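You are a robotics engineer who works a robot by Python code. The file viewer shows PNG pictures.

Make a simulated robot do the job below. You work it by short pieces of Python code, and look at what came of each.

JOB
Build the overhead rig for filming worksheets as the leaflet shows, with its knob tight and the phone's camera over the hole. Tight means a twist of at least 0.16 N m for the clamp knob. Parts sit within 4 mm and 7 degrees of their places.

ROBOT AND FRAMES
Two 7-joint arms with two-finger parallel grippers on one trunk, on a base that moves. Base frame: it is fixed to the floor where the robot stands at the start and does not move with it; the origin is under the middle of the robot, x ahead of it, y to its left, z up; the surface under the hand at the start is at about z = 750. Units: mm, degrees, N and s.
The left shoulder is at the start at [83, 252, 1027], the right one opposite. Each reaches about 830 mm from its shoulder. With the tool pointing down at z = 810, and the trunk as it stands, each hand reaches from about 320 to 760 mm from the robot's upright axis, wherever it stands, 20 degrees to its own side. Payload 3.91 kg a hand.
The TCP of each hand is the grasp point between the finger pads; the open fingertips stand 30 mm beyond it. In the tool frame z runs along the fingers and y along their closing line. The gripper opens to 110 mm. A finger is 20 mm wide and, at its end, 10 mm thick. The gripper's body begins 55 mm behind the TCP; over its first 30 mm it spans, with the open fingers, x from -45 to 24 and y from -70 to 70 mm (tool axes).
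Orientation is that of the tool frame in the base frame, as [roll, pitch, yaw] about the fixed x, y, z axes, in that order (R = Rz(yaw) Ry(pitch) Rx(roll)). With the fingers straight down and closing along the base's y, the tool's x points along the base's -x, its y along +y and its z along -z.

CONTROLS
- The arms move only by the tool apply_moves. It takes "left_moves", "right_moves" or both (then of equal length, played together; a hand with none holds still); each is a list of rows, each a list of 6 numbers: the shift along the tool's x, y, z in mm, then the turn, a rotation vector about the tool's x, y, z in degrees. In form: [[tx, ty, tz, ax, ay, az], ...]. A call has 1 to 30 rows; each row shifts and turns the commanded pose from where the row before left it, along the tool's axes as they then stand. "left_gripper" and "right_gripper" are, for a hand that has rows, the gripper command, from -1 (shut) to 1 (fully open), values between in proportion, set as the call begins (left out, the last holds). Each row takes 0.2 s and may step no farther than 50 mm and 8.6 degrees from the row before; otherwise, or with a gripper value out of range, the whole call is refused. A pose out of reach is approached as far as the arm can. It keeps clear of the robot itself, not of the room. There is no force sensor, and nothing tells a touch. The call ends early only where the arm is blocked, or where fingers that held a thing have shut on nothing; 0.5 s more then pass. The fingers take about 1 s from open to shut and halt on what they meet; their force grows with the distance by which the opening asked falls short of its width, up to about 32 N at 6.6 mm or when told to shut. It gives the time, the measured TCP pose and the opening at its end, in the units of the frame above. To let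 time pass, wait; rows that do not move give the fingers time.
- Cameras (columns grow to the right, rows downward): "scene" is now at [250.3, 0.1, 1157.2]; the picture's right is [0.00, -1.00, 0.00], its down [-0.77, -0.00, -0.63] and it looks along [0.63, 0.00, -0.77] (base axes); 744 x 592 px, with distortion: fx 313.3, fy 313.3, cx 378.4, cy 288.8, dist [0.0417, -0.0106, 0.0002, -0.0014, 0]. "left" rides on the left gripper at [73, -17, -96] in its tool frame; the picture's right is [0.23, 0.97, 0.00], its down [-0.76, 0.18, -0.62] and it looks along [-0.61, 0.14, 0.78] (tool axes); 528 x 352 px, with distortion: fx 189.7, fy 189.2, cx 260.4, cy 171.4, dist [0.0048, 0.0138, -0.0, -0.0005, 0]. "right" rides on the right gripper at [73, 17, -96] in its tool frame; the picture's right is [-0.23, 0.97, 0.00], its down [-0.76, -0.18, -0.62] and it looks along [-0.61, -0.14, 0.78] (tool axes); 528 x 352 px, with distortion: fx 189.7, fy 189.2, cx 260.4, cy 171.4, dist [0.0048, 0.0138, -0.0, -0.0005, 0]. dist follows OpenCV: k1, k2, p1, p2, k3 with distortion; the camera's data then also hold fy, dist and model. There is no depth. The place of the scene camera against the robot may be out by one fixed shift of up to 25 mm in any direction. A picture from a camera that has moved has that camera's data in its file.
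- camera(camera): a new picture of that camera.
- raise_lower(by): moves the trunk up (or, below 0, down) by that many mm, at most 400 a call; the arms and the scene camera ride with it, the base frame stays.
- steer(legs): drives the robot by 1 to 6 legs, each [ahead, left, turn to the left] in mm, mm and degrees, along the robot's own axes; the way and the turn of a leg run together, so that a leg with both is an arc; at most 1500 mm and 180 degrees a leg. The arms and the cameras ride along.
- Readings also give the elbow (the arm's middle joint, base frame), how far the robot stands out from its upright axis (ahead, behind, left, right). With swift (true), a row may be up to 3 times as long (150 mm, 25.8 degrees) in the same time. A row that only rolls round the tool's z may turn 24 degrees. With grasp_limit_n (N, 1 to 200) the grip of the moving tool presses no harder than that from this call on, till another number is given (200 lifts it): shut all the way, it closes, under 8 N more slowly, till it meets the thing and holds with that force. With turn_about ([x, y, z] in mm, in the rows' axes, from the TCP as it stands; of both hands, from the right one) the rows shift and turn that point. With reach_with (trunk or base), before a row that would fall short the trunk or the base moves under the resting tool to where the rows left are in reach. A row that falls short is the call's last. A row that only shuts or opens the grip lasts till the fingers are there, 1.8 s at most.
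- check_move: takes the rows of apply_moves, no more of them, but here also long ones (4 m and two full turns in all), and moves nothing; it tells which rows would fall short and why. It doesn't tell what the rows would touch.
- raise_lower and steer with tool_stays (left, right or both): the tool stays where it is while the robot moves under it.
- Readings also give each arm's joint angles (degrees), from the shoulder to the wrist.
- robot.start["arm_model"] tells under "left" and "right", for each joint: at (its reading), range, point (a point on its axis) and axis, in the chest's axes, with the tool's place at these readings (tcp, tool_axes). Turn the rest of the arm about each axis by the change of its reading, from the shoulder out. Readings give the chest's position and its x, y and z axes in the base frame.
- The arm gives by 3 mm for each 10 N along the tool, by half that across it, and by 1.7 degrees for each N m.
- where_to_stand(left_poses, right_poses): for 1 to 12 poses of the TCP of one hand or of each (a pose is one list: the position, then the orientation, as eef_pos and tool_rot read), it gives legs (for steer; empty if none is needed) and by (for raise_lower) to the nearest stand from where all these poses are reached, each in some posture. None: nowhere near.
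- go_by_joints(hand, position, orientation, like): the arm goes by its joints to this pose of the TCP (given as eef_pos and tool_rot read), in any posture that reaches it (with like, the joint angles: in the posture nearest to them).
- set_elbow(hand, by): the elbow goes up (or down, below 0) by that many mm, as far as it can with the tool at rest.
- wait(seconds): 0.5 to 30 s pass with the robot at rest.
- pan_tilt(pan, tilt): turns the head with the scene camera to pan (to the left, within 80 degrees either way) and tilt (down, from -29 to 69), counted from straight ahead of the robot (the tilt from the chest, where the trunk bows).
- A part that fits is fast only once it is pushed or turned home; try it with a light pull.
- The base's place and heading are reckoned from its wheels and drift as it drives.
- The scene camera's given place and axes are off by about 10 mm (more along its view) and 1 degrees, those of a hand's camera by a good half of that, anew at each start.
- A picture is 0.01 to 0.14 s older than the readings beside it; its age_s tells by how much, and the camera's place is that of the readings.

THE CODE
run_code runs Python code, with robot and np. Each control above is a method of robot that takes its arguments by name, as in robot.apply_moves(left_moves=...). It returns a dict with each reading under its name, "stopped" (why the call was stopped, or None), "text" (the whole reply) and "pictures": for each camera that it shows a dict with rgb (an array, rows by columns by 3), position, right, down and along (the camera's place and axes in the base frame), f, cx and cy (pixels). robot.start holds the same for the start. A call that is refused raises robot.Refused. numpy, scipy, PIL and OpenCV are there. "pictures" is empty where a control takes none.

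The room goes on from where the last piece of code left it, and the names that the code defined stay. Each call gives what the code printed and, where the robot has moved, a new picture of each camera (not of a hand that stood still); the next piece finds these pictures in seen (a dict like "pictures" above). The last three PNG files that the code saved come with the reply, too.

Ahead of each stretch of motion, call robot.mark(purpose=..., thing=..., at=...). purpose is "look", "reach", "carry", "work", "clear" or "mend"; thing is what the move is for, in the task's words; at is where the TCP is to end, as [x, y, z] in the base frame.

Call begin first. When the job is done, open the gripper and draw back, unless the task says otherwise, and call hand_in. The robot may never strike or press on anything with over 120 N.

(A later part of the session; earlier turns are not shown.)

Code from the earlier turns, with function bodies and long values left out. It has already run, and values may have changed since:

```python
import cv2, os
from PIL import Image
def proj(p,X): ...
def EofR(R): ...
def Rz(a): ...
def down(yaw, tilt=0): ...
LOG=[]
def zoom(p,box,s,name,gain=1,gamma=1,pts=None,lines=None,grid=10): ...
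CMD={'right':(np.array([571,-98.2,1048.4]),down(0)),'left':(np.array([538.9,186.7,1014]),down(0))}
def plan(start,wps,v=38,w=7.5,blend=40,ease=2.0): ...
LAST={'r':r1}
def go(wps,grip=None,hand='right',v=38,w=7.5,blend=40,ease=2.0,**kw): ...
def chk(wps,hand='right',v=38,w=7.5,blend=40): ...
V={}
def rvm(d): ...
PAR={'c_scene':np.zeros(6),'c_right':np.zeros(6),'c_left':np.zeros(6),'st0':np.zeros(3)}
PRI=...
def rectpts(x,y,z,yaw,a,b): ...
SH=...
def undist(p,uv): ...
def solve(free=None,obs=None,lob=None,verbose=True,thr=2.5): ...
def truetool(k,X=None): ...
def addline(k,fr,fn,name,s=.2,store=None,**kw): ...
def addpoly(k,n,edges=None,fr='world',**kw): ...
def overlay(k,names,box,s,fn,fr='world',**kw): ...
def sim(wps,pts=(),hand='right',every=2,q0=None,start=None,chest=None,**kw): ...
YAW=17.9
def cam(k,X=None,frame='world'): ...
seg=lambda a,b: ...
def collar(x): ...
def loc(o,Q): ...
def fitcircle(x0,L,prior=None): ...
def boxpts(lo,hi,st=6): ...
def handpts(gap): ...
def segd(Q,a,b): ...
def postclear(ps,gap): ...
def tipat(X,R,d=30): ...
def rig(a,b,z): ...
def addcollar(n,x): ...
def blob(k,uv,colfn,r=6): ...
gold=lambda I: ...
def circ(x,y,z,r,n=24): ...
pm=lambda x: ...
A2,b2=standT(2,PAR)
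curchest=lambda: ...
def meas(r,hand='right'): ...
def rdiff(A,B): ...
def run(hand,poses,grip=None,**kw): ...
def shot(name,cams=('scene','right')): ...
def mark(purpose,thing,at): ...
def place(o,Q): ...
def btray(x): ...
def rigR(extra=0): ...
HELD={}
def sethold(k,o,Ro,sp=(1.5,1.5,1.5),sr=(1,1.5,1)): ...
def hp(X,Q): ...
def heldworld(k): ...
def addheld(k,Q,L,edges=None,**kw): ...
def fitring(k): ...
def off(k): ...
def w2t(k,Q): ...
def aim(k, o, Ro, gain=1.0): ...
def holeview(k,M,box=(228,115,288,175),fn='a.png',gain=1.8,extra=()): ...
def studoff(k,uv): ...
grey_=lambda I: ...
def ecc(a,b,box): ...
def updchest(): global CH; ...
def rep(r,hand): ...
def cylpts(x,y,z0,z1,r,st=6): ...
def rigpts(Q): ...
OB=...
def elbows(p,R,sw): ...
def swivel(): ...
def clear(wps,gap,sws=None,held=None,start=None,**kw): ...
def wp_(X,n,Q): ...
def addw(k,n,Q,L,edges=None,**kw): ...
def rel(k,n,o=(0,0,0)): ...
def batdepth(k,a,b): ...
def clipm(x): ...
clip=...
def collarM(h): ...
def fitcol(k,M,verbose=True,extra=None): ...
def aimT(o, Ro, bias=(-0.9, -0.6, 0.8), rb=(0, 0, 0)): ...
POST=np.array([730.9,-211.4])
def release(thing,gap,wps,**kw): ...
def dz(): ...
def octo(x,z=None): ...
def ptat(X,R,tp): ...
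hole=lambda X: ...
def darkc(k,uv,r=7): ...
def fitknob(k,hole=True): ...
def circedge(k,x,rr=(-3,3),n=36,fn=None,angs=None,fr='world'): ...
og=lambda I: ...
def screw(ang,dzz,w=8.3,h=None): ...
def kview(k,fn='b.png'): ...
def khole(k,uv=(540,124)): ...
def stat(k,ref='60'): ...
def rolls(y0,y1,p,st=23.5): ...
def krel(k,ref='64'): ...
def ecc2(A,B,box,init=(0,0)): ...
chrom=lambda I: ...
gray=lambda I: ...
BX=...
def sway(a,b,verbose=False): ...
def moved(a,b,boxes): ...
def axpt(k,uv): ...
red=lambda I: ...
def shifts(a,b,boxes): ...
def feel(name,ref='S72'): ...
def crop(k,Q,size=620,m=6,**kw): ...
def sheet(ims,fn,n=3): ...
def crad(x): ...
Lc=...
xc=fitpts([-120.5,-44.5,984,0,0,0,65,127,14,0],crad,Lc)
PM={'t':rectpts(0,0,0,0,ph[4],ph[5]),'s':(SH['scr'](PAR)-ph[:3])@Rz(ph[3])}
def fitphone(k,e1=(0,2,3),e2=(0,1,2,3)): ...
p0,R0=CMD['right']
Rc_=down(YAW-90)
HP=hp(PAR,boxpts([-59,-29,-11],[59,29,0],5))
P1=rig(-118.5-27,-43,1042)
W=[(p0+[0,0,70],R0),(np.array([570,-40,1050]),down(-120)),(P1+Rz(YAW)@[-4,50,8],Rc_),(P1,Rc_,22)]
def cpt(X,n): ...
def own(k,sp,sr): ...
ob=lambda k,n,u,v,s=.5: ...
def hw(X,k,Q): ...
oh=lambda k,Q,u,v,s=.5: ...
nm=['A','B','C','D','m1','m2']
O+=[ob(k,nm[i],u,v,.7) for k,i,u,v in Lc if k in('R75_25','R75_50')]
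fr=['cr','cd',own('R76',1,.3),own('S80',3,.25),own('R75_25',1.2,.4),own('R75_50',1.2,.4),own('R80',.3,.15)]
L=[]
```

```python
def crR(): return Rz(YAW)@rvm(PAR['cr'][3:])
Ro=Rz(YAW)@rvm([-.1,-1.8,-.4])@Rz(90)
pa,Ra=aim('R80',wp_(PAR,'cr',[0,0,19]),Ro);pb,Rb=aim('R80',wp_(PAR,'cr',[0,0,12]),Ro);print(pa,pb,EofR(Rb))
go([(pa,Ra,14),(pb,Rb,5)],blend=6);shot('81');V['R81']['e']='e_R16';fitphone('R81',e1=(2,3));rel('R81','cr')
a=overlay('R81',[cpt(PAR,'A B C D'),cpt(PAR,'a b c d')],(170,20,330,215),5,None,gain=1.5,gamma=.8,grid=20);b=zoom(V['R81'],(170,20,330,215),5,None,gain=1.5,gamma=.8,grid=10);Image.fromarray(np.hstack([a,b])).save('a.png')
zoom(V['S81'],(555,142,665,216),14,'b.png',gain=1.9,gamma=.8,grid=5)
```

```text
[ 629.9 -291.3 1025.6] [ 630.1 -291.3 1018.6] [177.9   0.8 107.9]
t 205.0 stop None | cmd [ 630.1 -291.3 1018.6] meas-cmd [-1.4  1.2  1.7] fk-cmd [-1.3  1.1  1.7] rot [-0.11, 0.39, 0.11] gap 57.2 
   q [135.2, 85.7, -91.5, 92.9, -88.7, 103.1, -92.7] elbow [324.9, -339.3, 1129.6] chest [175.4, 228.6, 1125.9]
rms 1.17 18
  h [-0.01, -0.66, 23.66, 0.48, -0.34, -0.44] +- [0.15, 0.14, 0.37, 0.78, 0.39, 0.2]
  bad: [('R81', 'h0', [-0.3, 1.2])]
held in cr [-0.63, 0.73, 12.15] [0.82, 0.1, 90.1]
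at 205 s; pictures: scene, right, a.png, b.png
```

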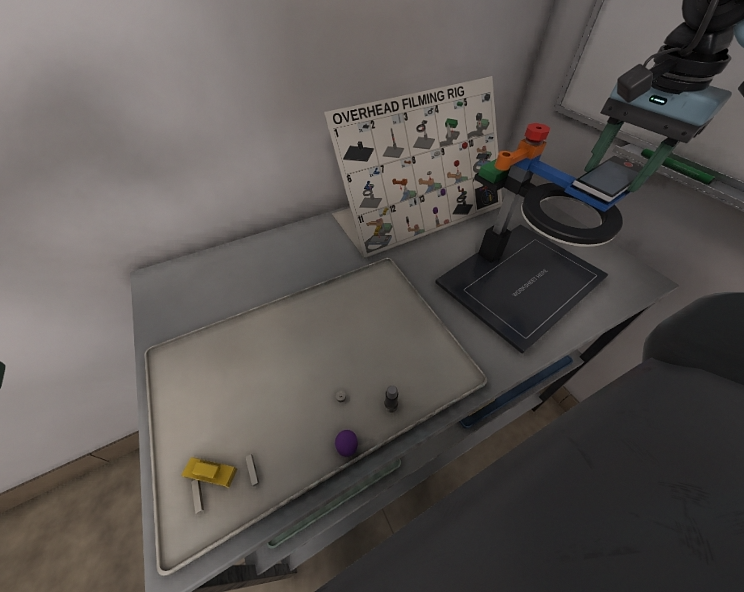

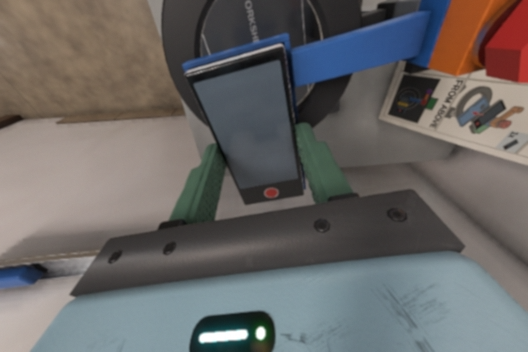

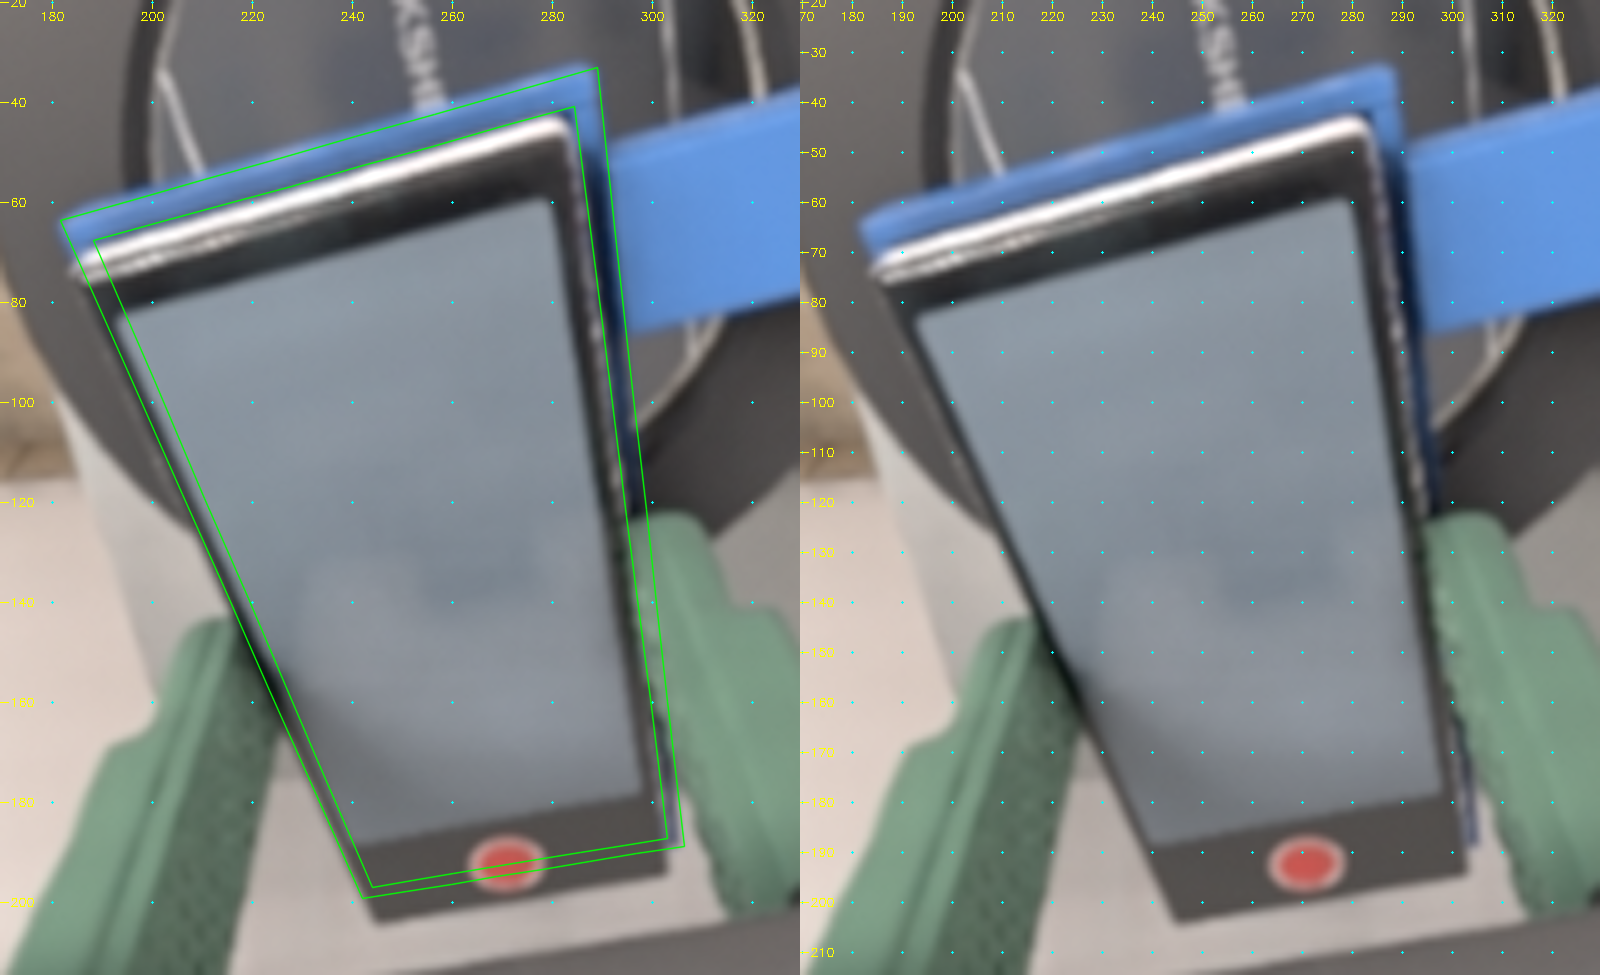

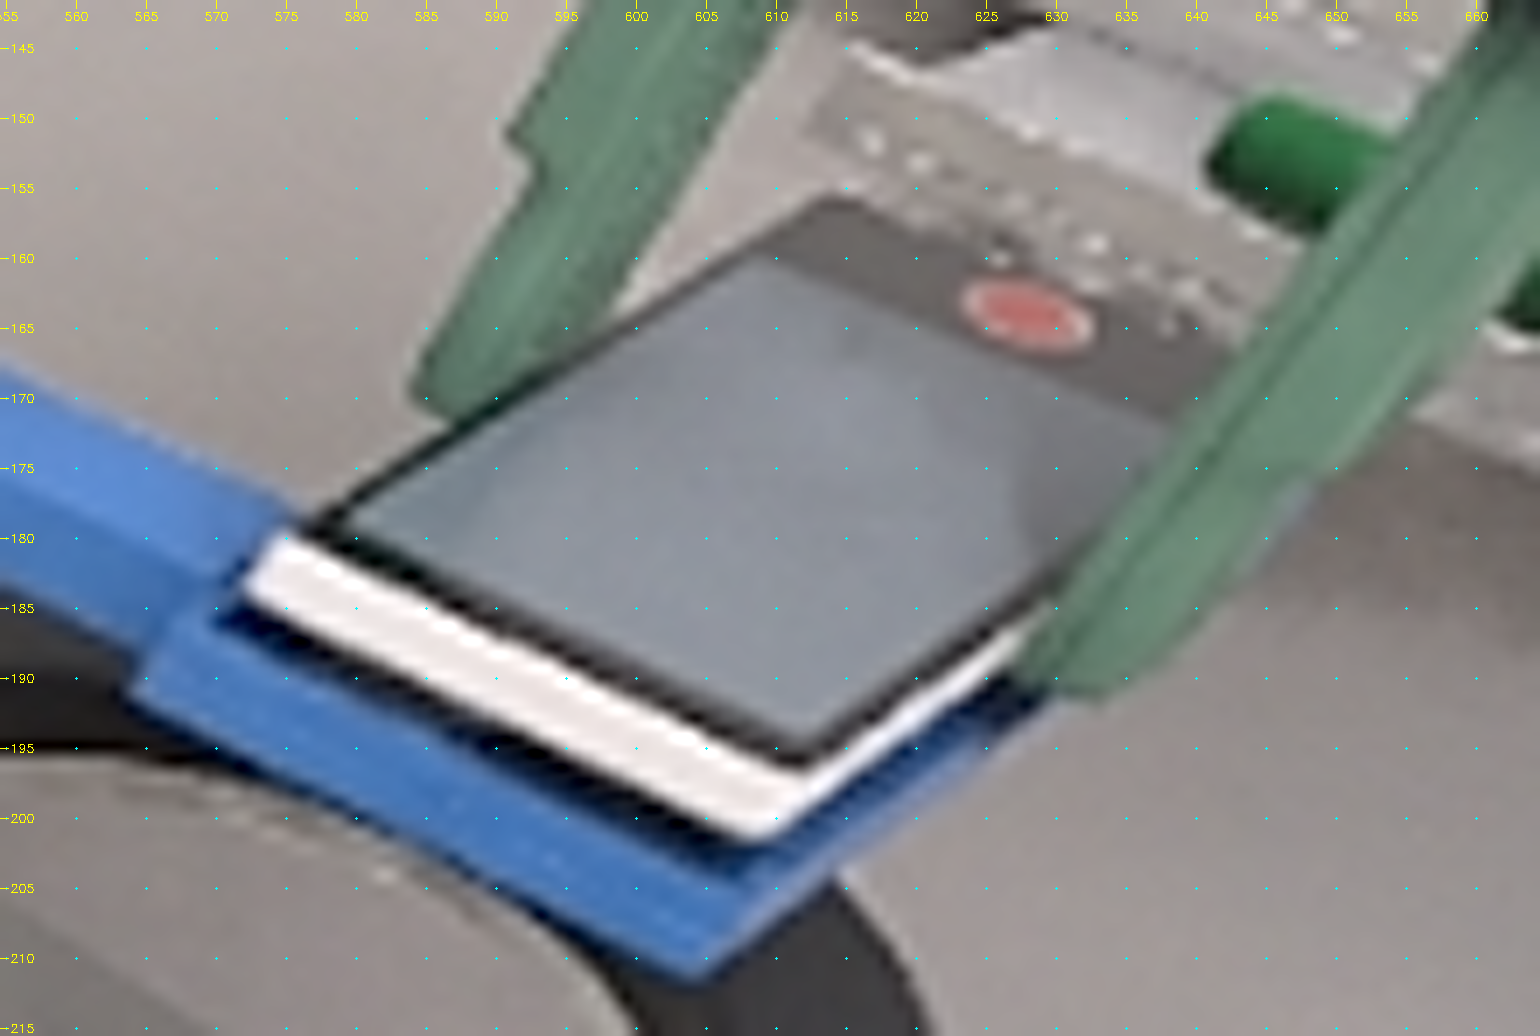

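```python
PAR['h']=np.array([-.05,-.55,23.66,.15,-.36,-.25])
V['S81']['e']='e_S80'
O2=[ob('R81','a',283.8,41.3,.4),ob('R81','B',181.2,64.3,.6),ob('R81','D',305.3,189,.5),ob('R81','A',288.7,34.3,.8),
oh('S81',PM['s'][3],579.2,178.2),oh('S81',PM['s'][0],611.5,194),oh('S81',PM['s'][2],608.3,160),oh('S81',PM['t'][3],574.5,179.4),oh('S81',PM['t'][0],612,197),oh('S81',PM['t'][2],614,155.2,.6)]
L2=[]
for n in('A n1',): addline('R81','world',(lambda X,n=n:cpt(X,n)),n,store=L2,s=.3)
solve(fr+[own('R81',.8,.2)],O+O2,L+L2);rel('R81','cr')
print(shifts('S80','S81',{'a':((560,186,606,214),chrom,980)}))
```

```text
rms 0.71 156
  cr [630.24, -291.47, 983.47, -0.14, -1.98, -0.52] +- [0.37, 0.48, 0.65, 0.34, 0.44, 0.16]
  cd [32.85, 63.29, 2.91, 11.89, 9.0, 5.0] +- [0.17, 0.36, 0.12, 0.23, 0.49, 1.0]
  e_R76 [1.1, -1.3, -0.49, -0.38, 0.04, 0.27] +- [1.02, 0.8, 0.83, 0.3, 0.26, 0.24]
  e_S80 [-6.19, -0.86, -1.07, -0.17, -0.05, -0.04] +- [1.86, 2.14, 2.0, 0.19, 0.19, 0.16]
  e_R75_25 [-1.21, -0.43, -0.11, -0.09, 0.06, -0.32] +- [0.75, 0.8, 1.02, 0.31, 0.32, 0.26]
  e_R75_50 [-1.18, 0.44, 0.93, 0.0, 0.3, 0.21] +- [0.85, 0.82, 1.2, 0.32, 0.35, 0.27]
  e_R80 [-0.4, 0.03, -0.54, -0.03, 0.08, 0.0] +- [0.28, 0.28, 0.29, 0.14, 0.14, 0.13]
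  e_R81 [-0.05, 0.28, -0.27, 0.02, 0.05, 0.08] +- [0.37, 0.35, 0.45, 0.19, 0.19, 0.15]
  bad: []
held in cr [-0.01, 1.09, 12.52] [0.37, 0.03, 90.44]
{'a': array([9., 9.])}
at 205 s; pictures: none, as the robot has not moved
```

```python
Ro=Rz(YAW)@rvm([-.1,-1.8,-.5])@Rz(90)
pa,Ra=aim('R81',wp_(PAR,'cr',[0,0.1,10.5]),Ro);pb,Rb=aim('R81',wp_(PAR,'cr',[0,0.1,3.3]),Ro)
go([(pa,Ra,2),(pb,Rb,3)],blend=1);shot('82');V['R82']['e']='e_R81';V['S82']['e']='e_S80';print(dz());rel('R82','cr')
print('phone in hand',ecc('R81','R82',(258,183,285,200)),ecc('R81','R82',(262,48,286,72)))
BC={'crB':((585,200,614,216),gray,978),'arm':((540,158,570,188),chrom,980),'ring':BX['ring'],'sock':BX['sock']}
moved('S80','S82',BC)
zoom(V['R82'],(170,20,330,215),5,'a.png',gain=1.5,gamma=.8,grid=10)
zoom(V['S82'],(555,142,665,216),14,'b.png',gain=1.9,gamma=.8,grid=5)
```

```text
t 206.5 stop None | cmd [ 630.6 -292.2 1009.4] meas-cmd [0.3 1.4 1.8] fk-cmd [-0.6  0.6  2.4] rot [-0.22, 0.46, 0.02] gap 57.2 
   q [134.1, 85.9, -91.8, 92.8, -88.9, 101.7, -92.5] elbow [323.9, -343.0, 1126.3] chest [174.9, 227.8, 1124.5]
2.3696173184092686
held in cr [0.51, -0.35, 3.79] [0.33, 0.01, 89.93]
phone in hand (0.02, -0.12, 0.994) (0.17, -0.07, 0.977)
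S82 r0.05 crB 0.43 -0.03 (0.87) | arm 0.05 -0.22 (1.00) | ring 0.36 -0.28 (1.00) | sock 0.24 -0.14 (1.00)
at 206 s; pictures: scene, right, a.png, b.png
```

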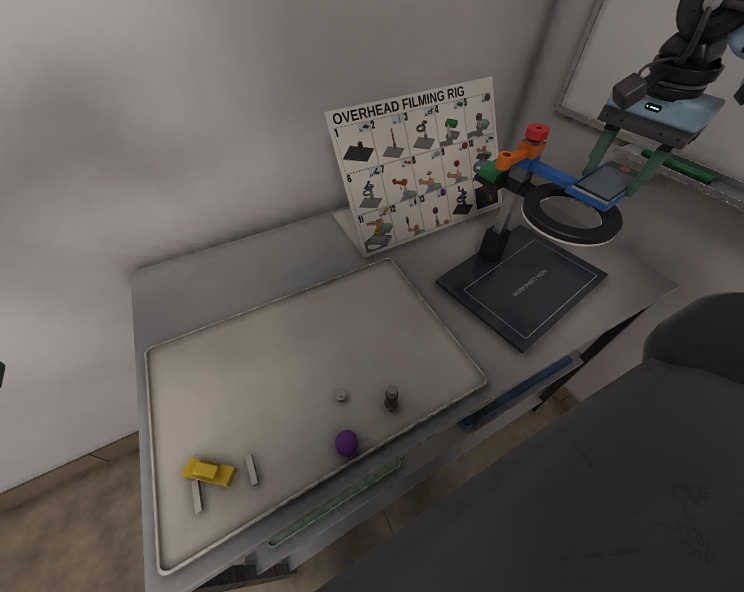

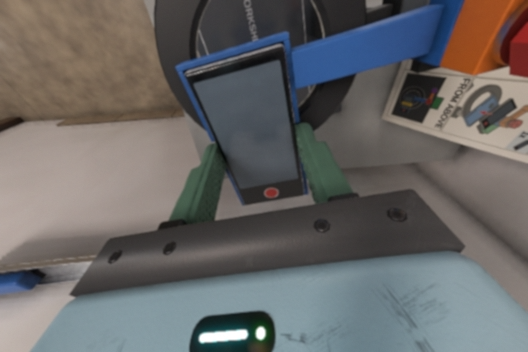

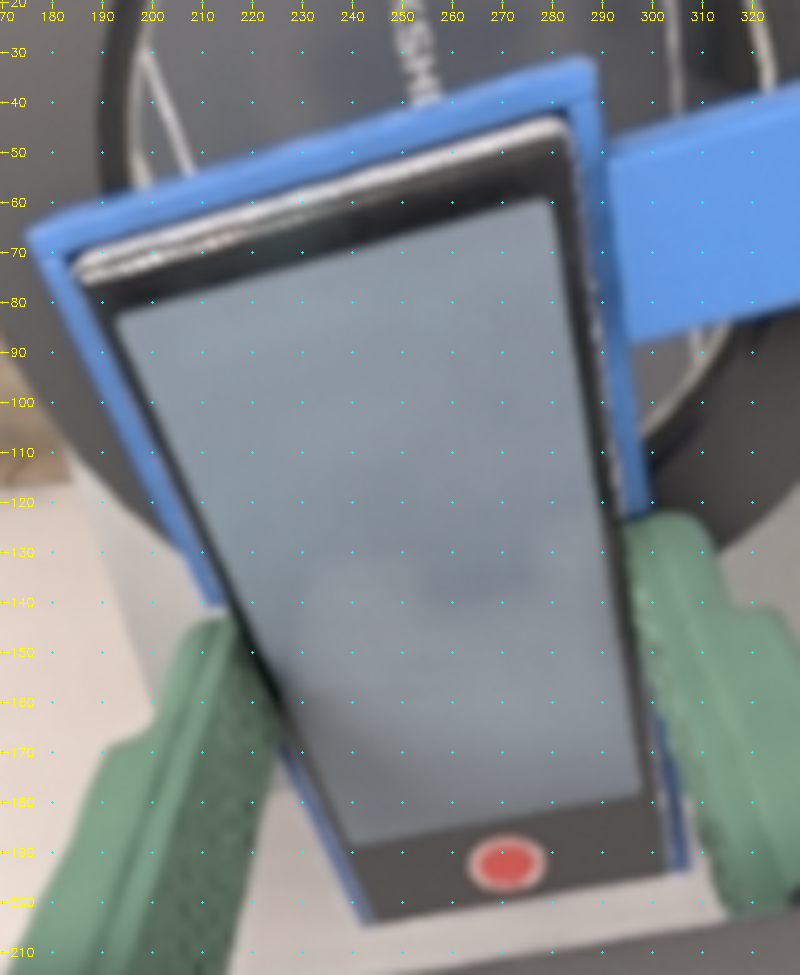

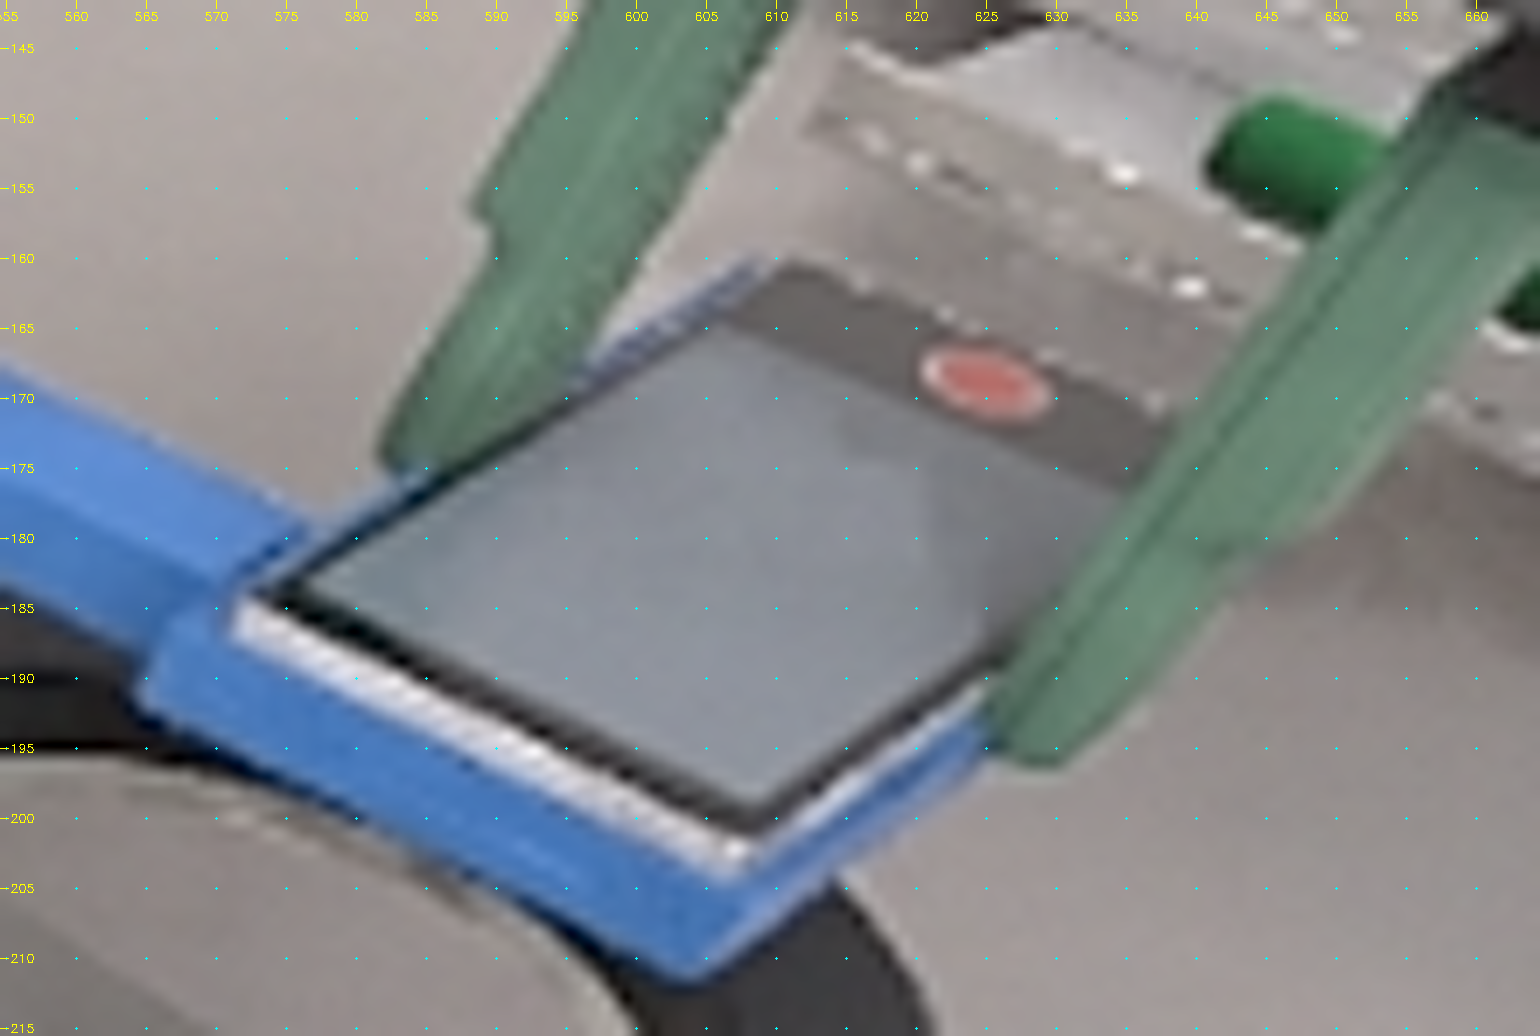

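```python
go([(pb+[0,0,-1.6],Rb,3)]);shot('83');V['R83']['e']='e_R81';V['S83']['e']='e_S80';print(dz())
moved('S82','S83',dict(BC,btn=((616,163,634,176),gray,988),fin=((620,180,645,200),gray,990)));print('in hand',ecc('R82','R83',(258,183,285,200)),'cradle',ecc('R82','R83',(172,56,186,72)))
KQ=np.vstack([rectpts(clip[0],clip[1],z,clip[3],70,28) for z in(750,776)])
good=[]
for k in V:
    if k[0] not in 'RL' : continue
    try: c=cam(k)
    except Exception: continue
    if ((KQ-c['position'])@c['along']).min()<10: continue
    u=proj(c,KQ)
    if (u>0).all() and (u<[528,230]).all(): good.append((cv2.contourArea(cv2.convexHull(u.astype(np.float32))),k))
good.sort(reverse=True);print(good[:10])
sheet([crop(k,KQ,gain=1.5,gamma=.8) for k in [g[1] for g in good[:5]]+['S5','S10','S12','S83']],'a.png')
```

```text
t 207.3 stop None | cmd [ 630.6 -292.2 1007.8] meas-cmd [-0.6  1.3  2.7] fk-cmd [-0.7  0.6  3.1] rot [0.16, -0.05, -0.07] gap 57.2 
   q [134.0, 86.2, -91.8, 93.0, -88.8, 101.1, -92.6] elbow [323.3, -341.8, 1127.4] chest [174.8, 227.9, 1124.5]
3.060129261404086
S83 r0.07 crB -0.22 0.48 (0.96) | arm -0.15 0.23 (1.00) | ring -0.11 0.10 (0.99) | sock 0.07 -0.17 (1.00) | btn -0.41 0.59 (0.92) | fin -0.70 0.83 (0.96)
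in hand (-0.01, -0.08, 0.994) cradle (-0.01, -0.01, 0.998)
[(1155.5138254176127, 'L1'), (1152.5951209329069, 'L5'), (1151.7467733494123, 'L2'), (745.7941357361851, 'L10'), (718.8310347738661, 'R17'), (702.2595828765188, 'L12'), (656.7588225379441, 'R43'), (636.8325350212981, 'R16'), (521.2872490730078, 'R75_175'), (518.9634811689612, 'R26')]
at 207 s; pictures: scene, a.png
```

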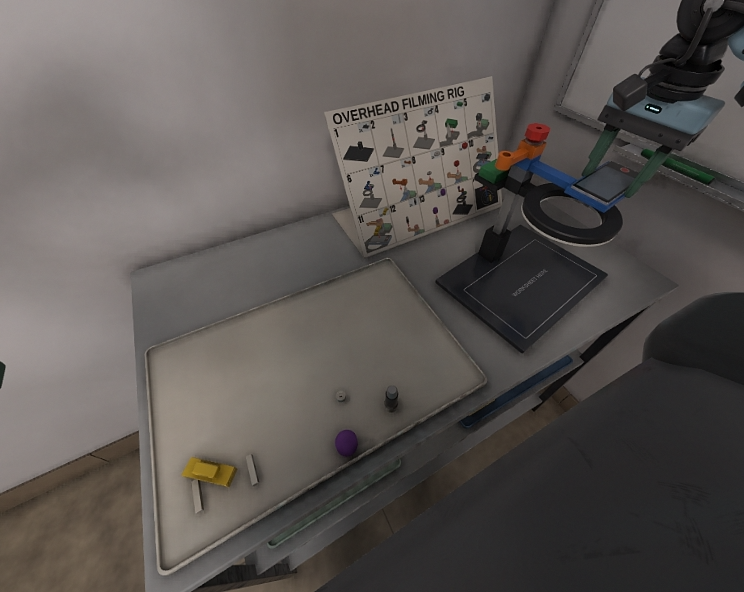

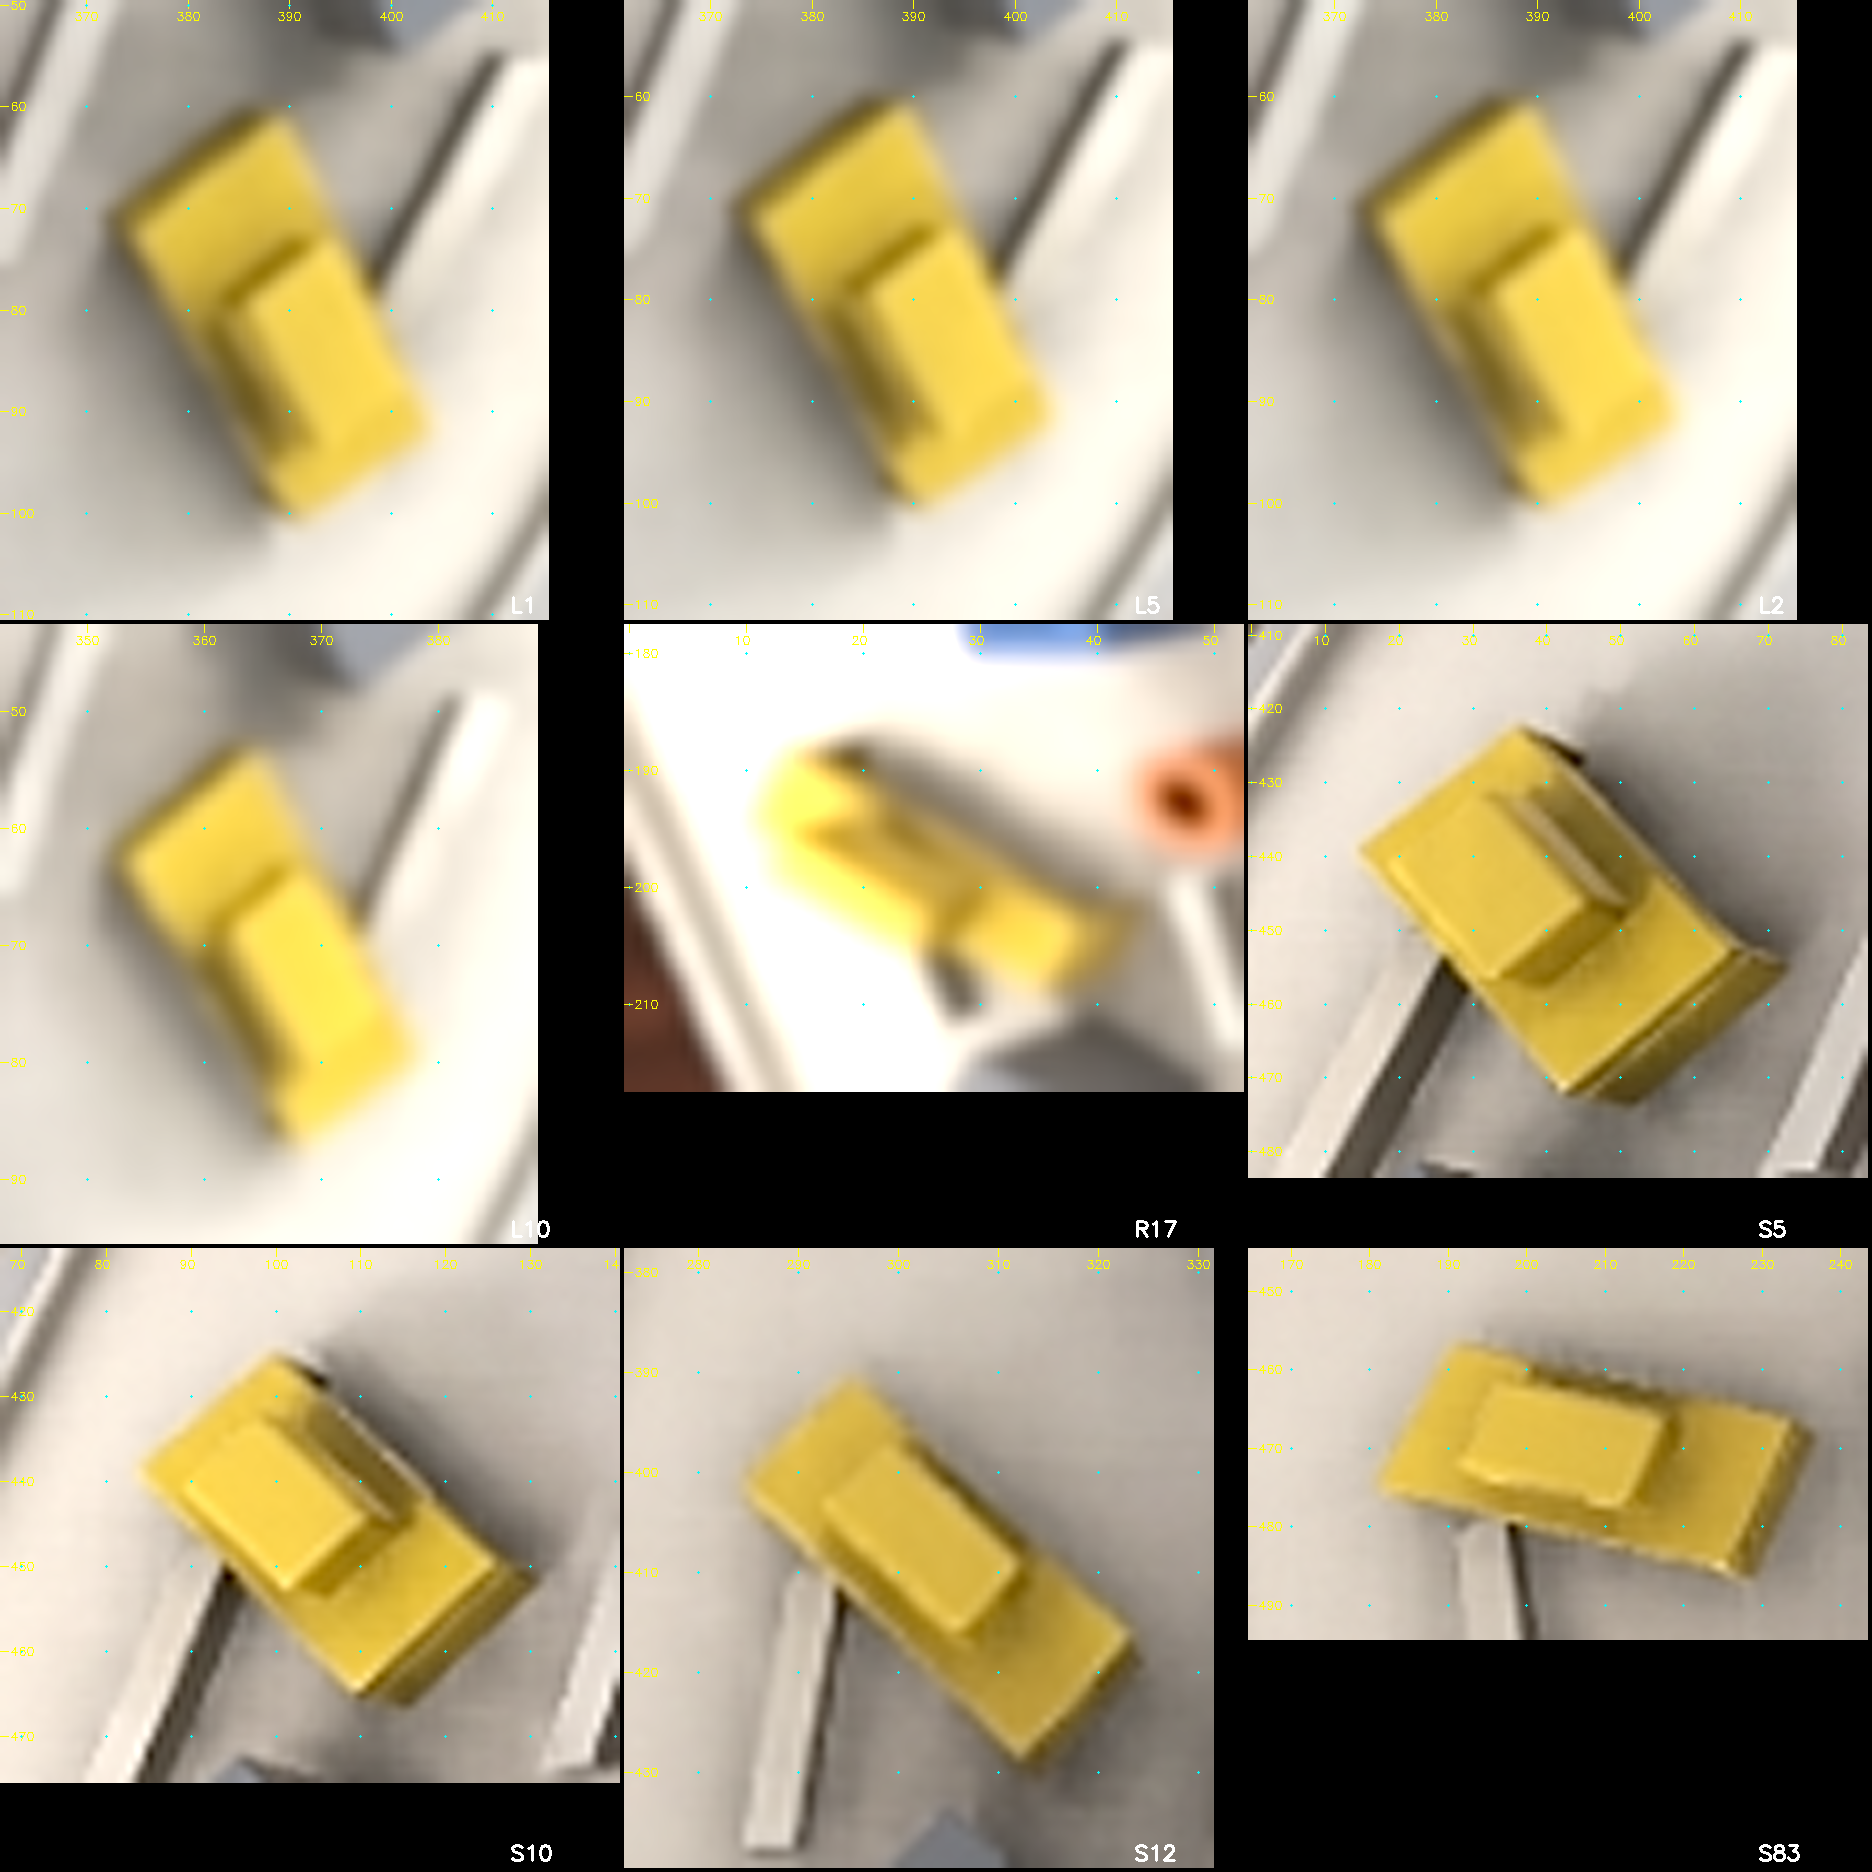

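```python
pl,Rl=meas(LAST['r'],'left');print(pl,Rl[:,2],Rl[:,0],A2@LAST['r']['left_elbow']+b2)
print([(l[1][0].round().tolist(),np.round(l[1][1][:,2],2).tolist()) for l in LOG if l[0]=='right' and l[1] is not None and l[1][0][1]>280])
OB['phone']=wp_(PAR,'cr',boxpts([-29,-59,-5],[29,59,5],6))
Rk=down(-32.3);p0,R0=CMD['right']
W=[(p0+[-1,0,30],R0,14),(np.array([585,-60,1020]),down(-58)),(np.array([512,350,860]),Rk),(np.array([502.2,395.8,828]),Rk,20)]
sim(W);clear(W,58,blend=30);chk(W+[(np.array([502.2,395.8,796]),Rk)])
```

```text
[ 487.5  459.5 1104.8] [-0.  0. -1.] [-1.  -0.1  0. ] [ 394.   715.4 1154.4]
[([439.0, 368.0, 795.0], [0.19, 0.29, -0.94]), ([439.0, 368.0, 795.0], [0.19, 0.29, -0.94]), ([585.0, 352.0, 787.0], [-0.37, -0.05, -0.93]), ([585.0, 352.0, 787.0], [-0.37, -0.05, -0.93])]
0 e0 [131.  86. -88.  93. -89. 101. -93.] el [ 327. -340. 1128.] wr [ 623. -292. 1201.]
2 e0 [128.  85. -82.  93. -89. 105. -92.] el [ 331. -339. 1129.] wr [ 621. -286. 1222.]
4 e0 [125.  84. -79. 101. -86. 106. -85.] el [ 337. -337. 1129.] wr [ 613. -237. 1223.]
6 e0 [124.  81. -78. 112. -83. 105. -76.] el [ 357. -329. 1130.] wr [ 601. -163. 1218.]
8 e0 [124.  74. -79. 119. -81. 104. -66.] el [ 392. -312. 1134.] wr [ 589.  -88. 1212.]
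10 e0 [125.  65. -82. 124. -81. 100. -57.] el [ 434. -284. 1137.] wr [ 577.  -16. 1193.]
12 e0 [124.  55. -87. 126. -83.  95. -50.] el [ 479. -242. 1138.] wr [ 565.   53. 1166.]
14 e0 [123.  42. -91. 124. -86.  90. -44.] el [ 521. -184. 1136.] wr [ 552.  123. 1139.]
16 e0 [122.  30. -94. 119. -89.  86. -40.] el [ 550. -115. 1130.] wr [ 540.  193. 1111.]
18 e0 [120.  17. -97. 111. -91.  83. -40.] el [ 563.  -42. 1120.] wr [ 528.  262. 1084.]
20 e0 [118.   5. -99. 101. -93.  81. -42.] el [ 561.   27. 1106.] wr [ 516.  328. 1058.]
22 e0 [ 116.   -1. -100.   94.  -94.   80.  -44.] el [ 553.   63. 1094.] wr [ 509.  363. 1040.]
24 e0 [ 113.   -7. -101.   88.  -95.   79.  -45.] el [ 543.   91. 1080.] wr [ 503.  392. 1021.]
25 e0 [ 113.   -7. -101.   87.  -95.   79.  -45.] el [ 541.   95. 1077.] wr [ 502.  396. 1018.]
hand {'fing/ring': 29, 'fing/bars': 38, 'fing/clip': 27, 'fing/cradle': 2, 'fing/phone': 1}
  swivel -24 arm clearance 28 at 38/66
  swivel -9 arm clearance 61 at 38/66
  swivel 6 arm clearance 120 at 40/66
27 rows: every row is in reach
at 207 s; pictures: scene
```

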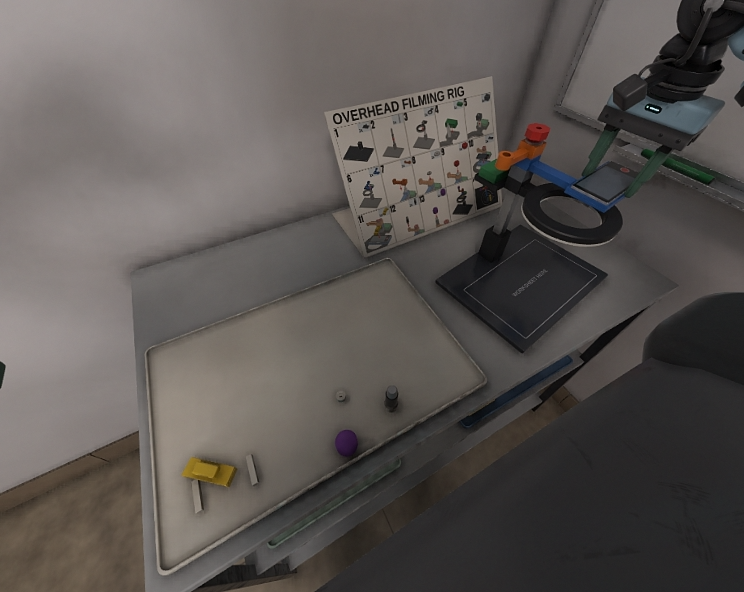

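```python
print({k:v for k,v in LAST['r'].items() if k.startswith('left') and ('open' in k or 'gap' in k)})
Rk=down(-122.3,-17);G=tipat([502.2,395.8,768.5],Rk)
W=[(p0+[-1,0,30],R0,14),(np.array([575,-80,1025]),down(-90,-6)),(G[0]+[-5,-50,45],Rk),(G[0]+[-3,-5,24],Rk,20)]
sim(W);clear(W,68,blend=30);chk(W+[G])
Rk2=down(-162.1,-17);sim([tipat(wp_(PAR,'cr',[0,0,40]),Rk2),tipat(wp_(PAR,'cr',[0,0,10]),Rk2)],every=6)
```

```text
{'left_finger_gap': 110.0}
0 e0 [131.  86. -88.  93. -89. 101. -93.] el [ 327. -340. 1128.] wr [ 623. -292. 1201.]
2 e0 [128.  85. -82.  93. -89. 105. -91.] el [ 331. -339. 1129.] wr [ 621. -287. 1222.]
4 e0 [125.  85. -78. 101. -85. 106. -78.] el [ 333. -338. 1129.] wr [ 610. -243. 1224.]
6 e0 [123.  83. -76. 111. -80. 104. -59.] el [ 345. -334. 1129.] wr [ 595. -178. 1220.]
8 e0 [123.  78. -76. 120. -77. 100. -39.] el [ 369. -324. 1130.] wr [ 578. -113. 1214.]
10 e0 [121.  72. -78. 127. -78.  94. -22.] el [ 402. -307. 1127.] wr [ 561.  -50. 1189.]
12 e0 [119.  63. -81. 131. -84.  88.  -4.] el [ 444. -277. 1120.] wr [ 544.   12. 1159.]
14 e0 [116.  52. -85. 133. -92.  83.  13.] el [ 490. -231. 1109.] wr [ 526.   75. 1129.]
16 e0 [ 114.   40.  -89.  131. -101.   80.   30.] el [ 528. -170. 1094.] wr [ 508.  138. 1098.]
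18 e0 [ 112.   27.  -93.  126. -109.   79.   43.] el [ 552. -101. 1077.] wr [ 489.  201. 1067.]
20 e0 [ 109.   15.  -96.  118. -115.   77.   54.] el [ 559.  -30. 1059.] wr [ 471.  265. 1036.]
22 e0 [ 109.    8.  -98.  112. -117.   76.   58.] el [ 557.    9. 1053.] wr [ 464.  301. 1019.]
24 e0 [ 108.    3. -100.  105. -117.   74.   57.] el [ 552.   39. 1048.] wr [ 465.  332. 1005.]
25 e0 [ 108.    2. -100.  104. -117.   73.   57.] el [ 551.   44. 1049.] wr [ 465.  336. 1003.]
hand {'fing/ring': 29, 'fing/bars': 29, 'fing/clip': 30, 'fing/cradle': 2, 'fing/phone': 4}
  swivel -24 arm clearance 18 at 42/65
  swivel -9 arm clearance 47 at 42/65
  swivel 6 arm clearance 104 at 43/65
27 rows: every row is in reach
0 e0 [131.  86. -88.  93. -89. 101. -91.] el [ 325. -341. 1127.] wr [ 622. -293. 1198.]
6 e0 [120.  90. -74.  94. -85.  98. -51.] el [ 307. -346. 1125.] wr [ 600. -311. 1216.]
12 e0 [112.  94. -64.  99. -85.  92.  -8.] el [ 281. -351. 1129.] wr [ 570. -312. 1228.]
14 e0 [107.  96. -64. 101. -85.  87.  -4.] el [ 272. -352. 1130.] wr [ 569. -311. 1204.]
at 207 s; pictures: scene
```

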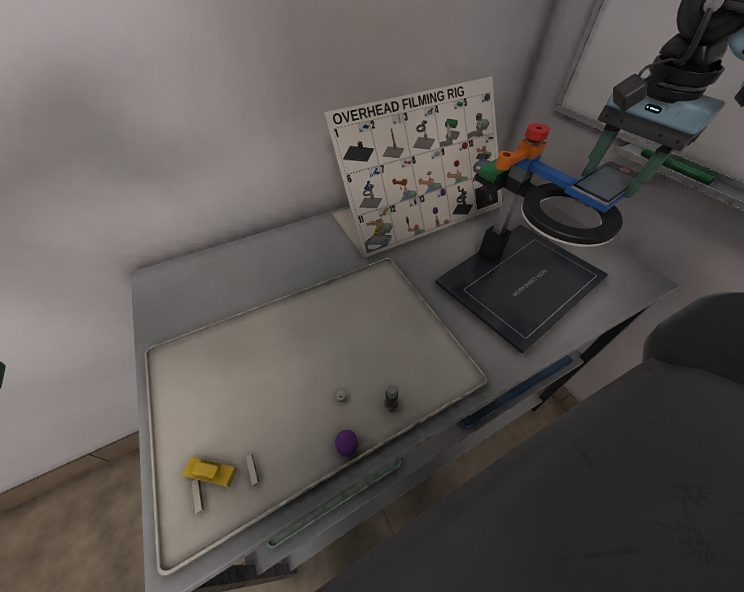

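```python
print([j['range'] for j in robot.start['arm_model']['right']['joints']] if 'joints' in robot.start['arm_model']['right'] else robot.start['arm_model']['right'])
Rk=down(-122.3,-14);G=tipat([502.2,395.8,768.],Rk)
W=[(p0+[-1,0,30],R0,14),(np.array([548,30,1020]),down(-96,-7)),(G[0]+[-3,-50,50],Rk),(G[0]+[-3,-5,24],Rk,20)]
clear(W,68,blend=30)
mark('clear','phone',W[0][0]);run('right',[CMD['right']],grip=68);shot('84');V['R84']['e']='e_R81';V['S84']['e']='e_S80'
ps=plan(CMD['right'],W,blend=30);i=next(i for i,(p,R) in enumerate(ps) if p[1]>-215);print(i,len(ps))
run('right',ps[:i+1]) if False else None
mark('reach','yellow clip',G[0]);run('right',ps);shot('85')
overlay('R85',[rectpts(*clip[:6]),rectpts(clip[0],clip[1],clip[6],clip[3],*clip[7:9])],(200,60,320,190),7,'a.png',gain=1.3,gamma=.8,grid=10)
```

```text
{'at': [135.09, 25.48, -64.33, 107.41, -69.86, 115.16, -91.23], 'range': [[-66.0, 170.0], [-23.0, 147.0], [-147.0, 147.0], [2.0, 144.0], [-164.0, 164.0], [-115.0, 115.0], [-172.0, 172.0]], 'point': [[20.0, -182.0, 0.0], [20.0, -252.0, 0.0], [83.6, -295.0, 63.8], [231.1, -370.8, 230.2], [227.2, -286.8, 289.3], [180.8, -97.8, 365.1], [211.7, -97.8, 319.6]], 'axis': [[0.0, -1.0, 0.0], [0.7082, 0.0, -0.706], [0.6373, -0.4303, 0.6393], [-0.7699, -0.3911, 0.5043], [-0.2222, 0.9051, 0.3627], [-0.8268, 0.0223, -0.5621], [0.5622, -0.0004, -0.827]], 'slides': [False, False, False, False, False, False, False], 'tcp': [287.6, -97.8, 208.0], 'tool_axes': [[-0.827, 0.0009, -0.5622], [0.001, 1.0, 0.0002], [0.5622, -0.0004, -0.827]]}
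hand {'fing/ring': 29, 'fing/bars': 29, 'fing/clip': 30, 'fing/cradle': 2, 'fing/phone': 4}
  swivel -24 arm clearance 26 at 42/66
  swivel -9 arm clearance 60 at 42/66
  swivel 6 arm clearance 116 at 51/66
t 207.8 stop None | cmd [ 630.6 -292.2 1007.8] meas-cmd [-0.   0.3  1.3] fk-cmd [-0.9  0.2  0.8] rot [0.16, -0.05, -0.07] gap 68.5 
   q [133.8, 86.3, -91.9, 93.1, -88.8, 100.9, -92.5] elbow [322.9, -339.9, 1124.5] chest [175.1, 227.7, 1124.4]
5 26
t 213.5 stop None | cmd [495.3 384.7 821.1] meas-cmd [ 0.3 -0.3  0.5] fk-cmd [-0.8  0.1  1.1] rot [-0.29, 0.3, 0.17] gap 68.5 
   q [113.0, -0.4, -103.5, 101.4, -110.0, 70.0, 56.8] elbow [548.8, 57.4, 1075.2] chest [175.9, 227.5, 1123.9]
at 213 s; pictures: scene, right, a.png
```

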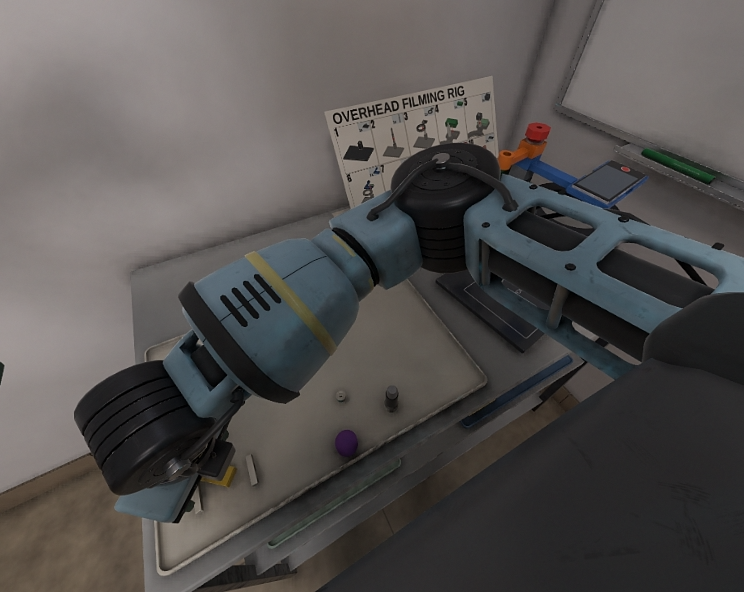

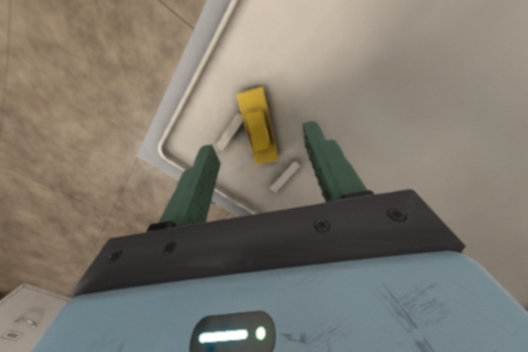

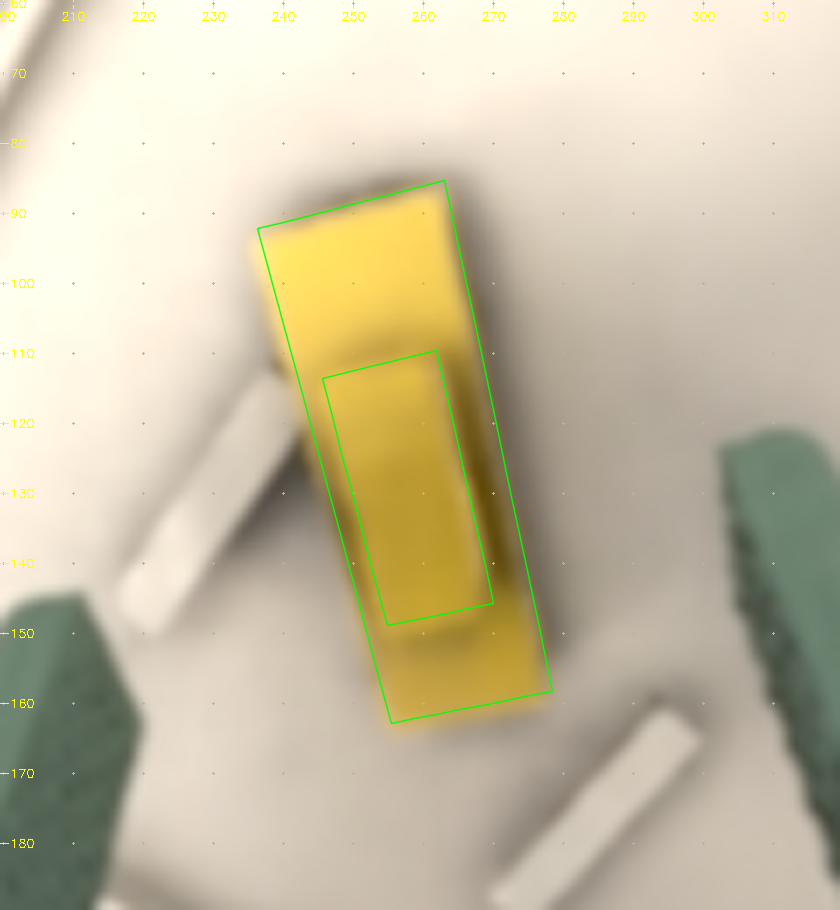

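```python
print(clip)
PAR['cl']=np.array([501.7,394.6,764.7,57.7,64.9,22.3]);PRI['cl']=(PAR['cl'].copy(),np.array([5,5,.05,3,3,3]));SH['cl']=lambda X:rectpts(*X['cl'])
for it in range(2):
    L=[];addpoly('R85','cl',store=L,s=.3);solve(['cl'],[],L,it==1)
cl=PAR['cl'];CM={'t':rectpts(0,0,0,0,cl[4],cl[5]),'b':rectpts(0,0,-12,0,cl[4],cl[5]),'h':rectpts(0,0,9.8,0,30.5,13.7)}
bias=truetool('R85')[0]-CMD['right'][0];print(bias)
Rk=down(cl[3]-180,-14);G=tipat([cl[0],cl[1],767.6],Rk);pg=G[0]-bias
mark('reach','yellow clip',pg);go([(pg+[0,0,10],Rk,10),(pg,Rk,6)],grip=28,blend=5);shot('86')
sethold('R86',cl[:3],Rz(cl[3]),sr=(.4,.4,1))
def fitclip(k,e=(0,1,2,3)):
    for it in range(2):
        L=[];addheld(k,CM['t'],L,e,s=.3);solve(['h'],[],L,it==1)
    print([l[5] for l in L])
fitclip('R86');overlay('R86',[hp(PAR,CM[n]) for n in 'th'],(200,80,320,200),7,'a.png',fr='right',gain=1.3,gamma=.8,grid=10)
Rh=HELD['R0']@rvm(PAR['h'][3:]);print('tips in clip frame',[(Rh.T@(np.array(t)-PAR['h'][:3])).round(1) for t in([0,0,30],[-9,0,30],[9,0,30])])
```

```text
[502.2 395.8 764.7  57.7  64.9  22.7 774.5  30.9  13.7]
rms 0.35 12
  cl [501.13, 395.31, 764.7, 58.61, 65.58, 22.45] +- [1.24, 0.77, 0.05, 0.56, 0.36, 2.88]
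  bad: []
[-0.4 -0.   0.9]
t 215.0 stop None | cmd [497.8 389.2 795.8] meas-cmd [0.6 1.3 0.5] fk-cmd [0.3 0.2 1.2] rot [-0.12, 0.19, -0.43] gap 28.4 
   q [110.5, -1.4, -105.4, 98.3, -112.1, 68.1, 55.4] elbow [547.2, 62.3, 1060.1] chest [176.0, 227.6, 1123.9]
rms 0.77 14
  h [-0.13, 0.49, 31.86, 0.02, -0.07, -0.26] +- [0.29, 0.2, 0.6, 0.4, 0.39, 0.41]
  bad: []
['h0', 'h1', 'h2', 'h3']
tips in clip frame [array([-0.3,  0.5,  1.8]), array([-9.1,  0.5, -0.3]), array([8.4, 0.5, 4. ])]
at 215 s; pictures: scene, right, a.png
```

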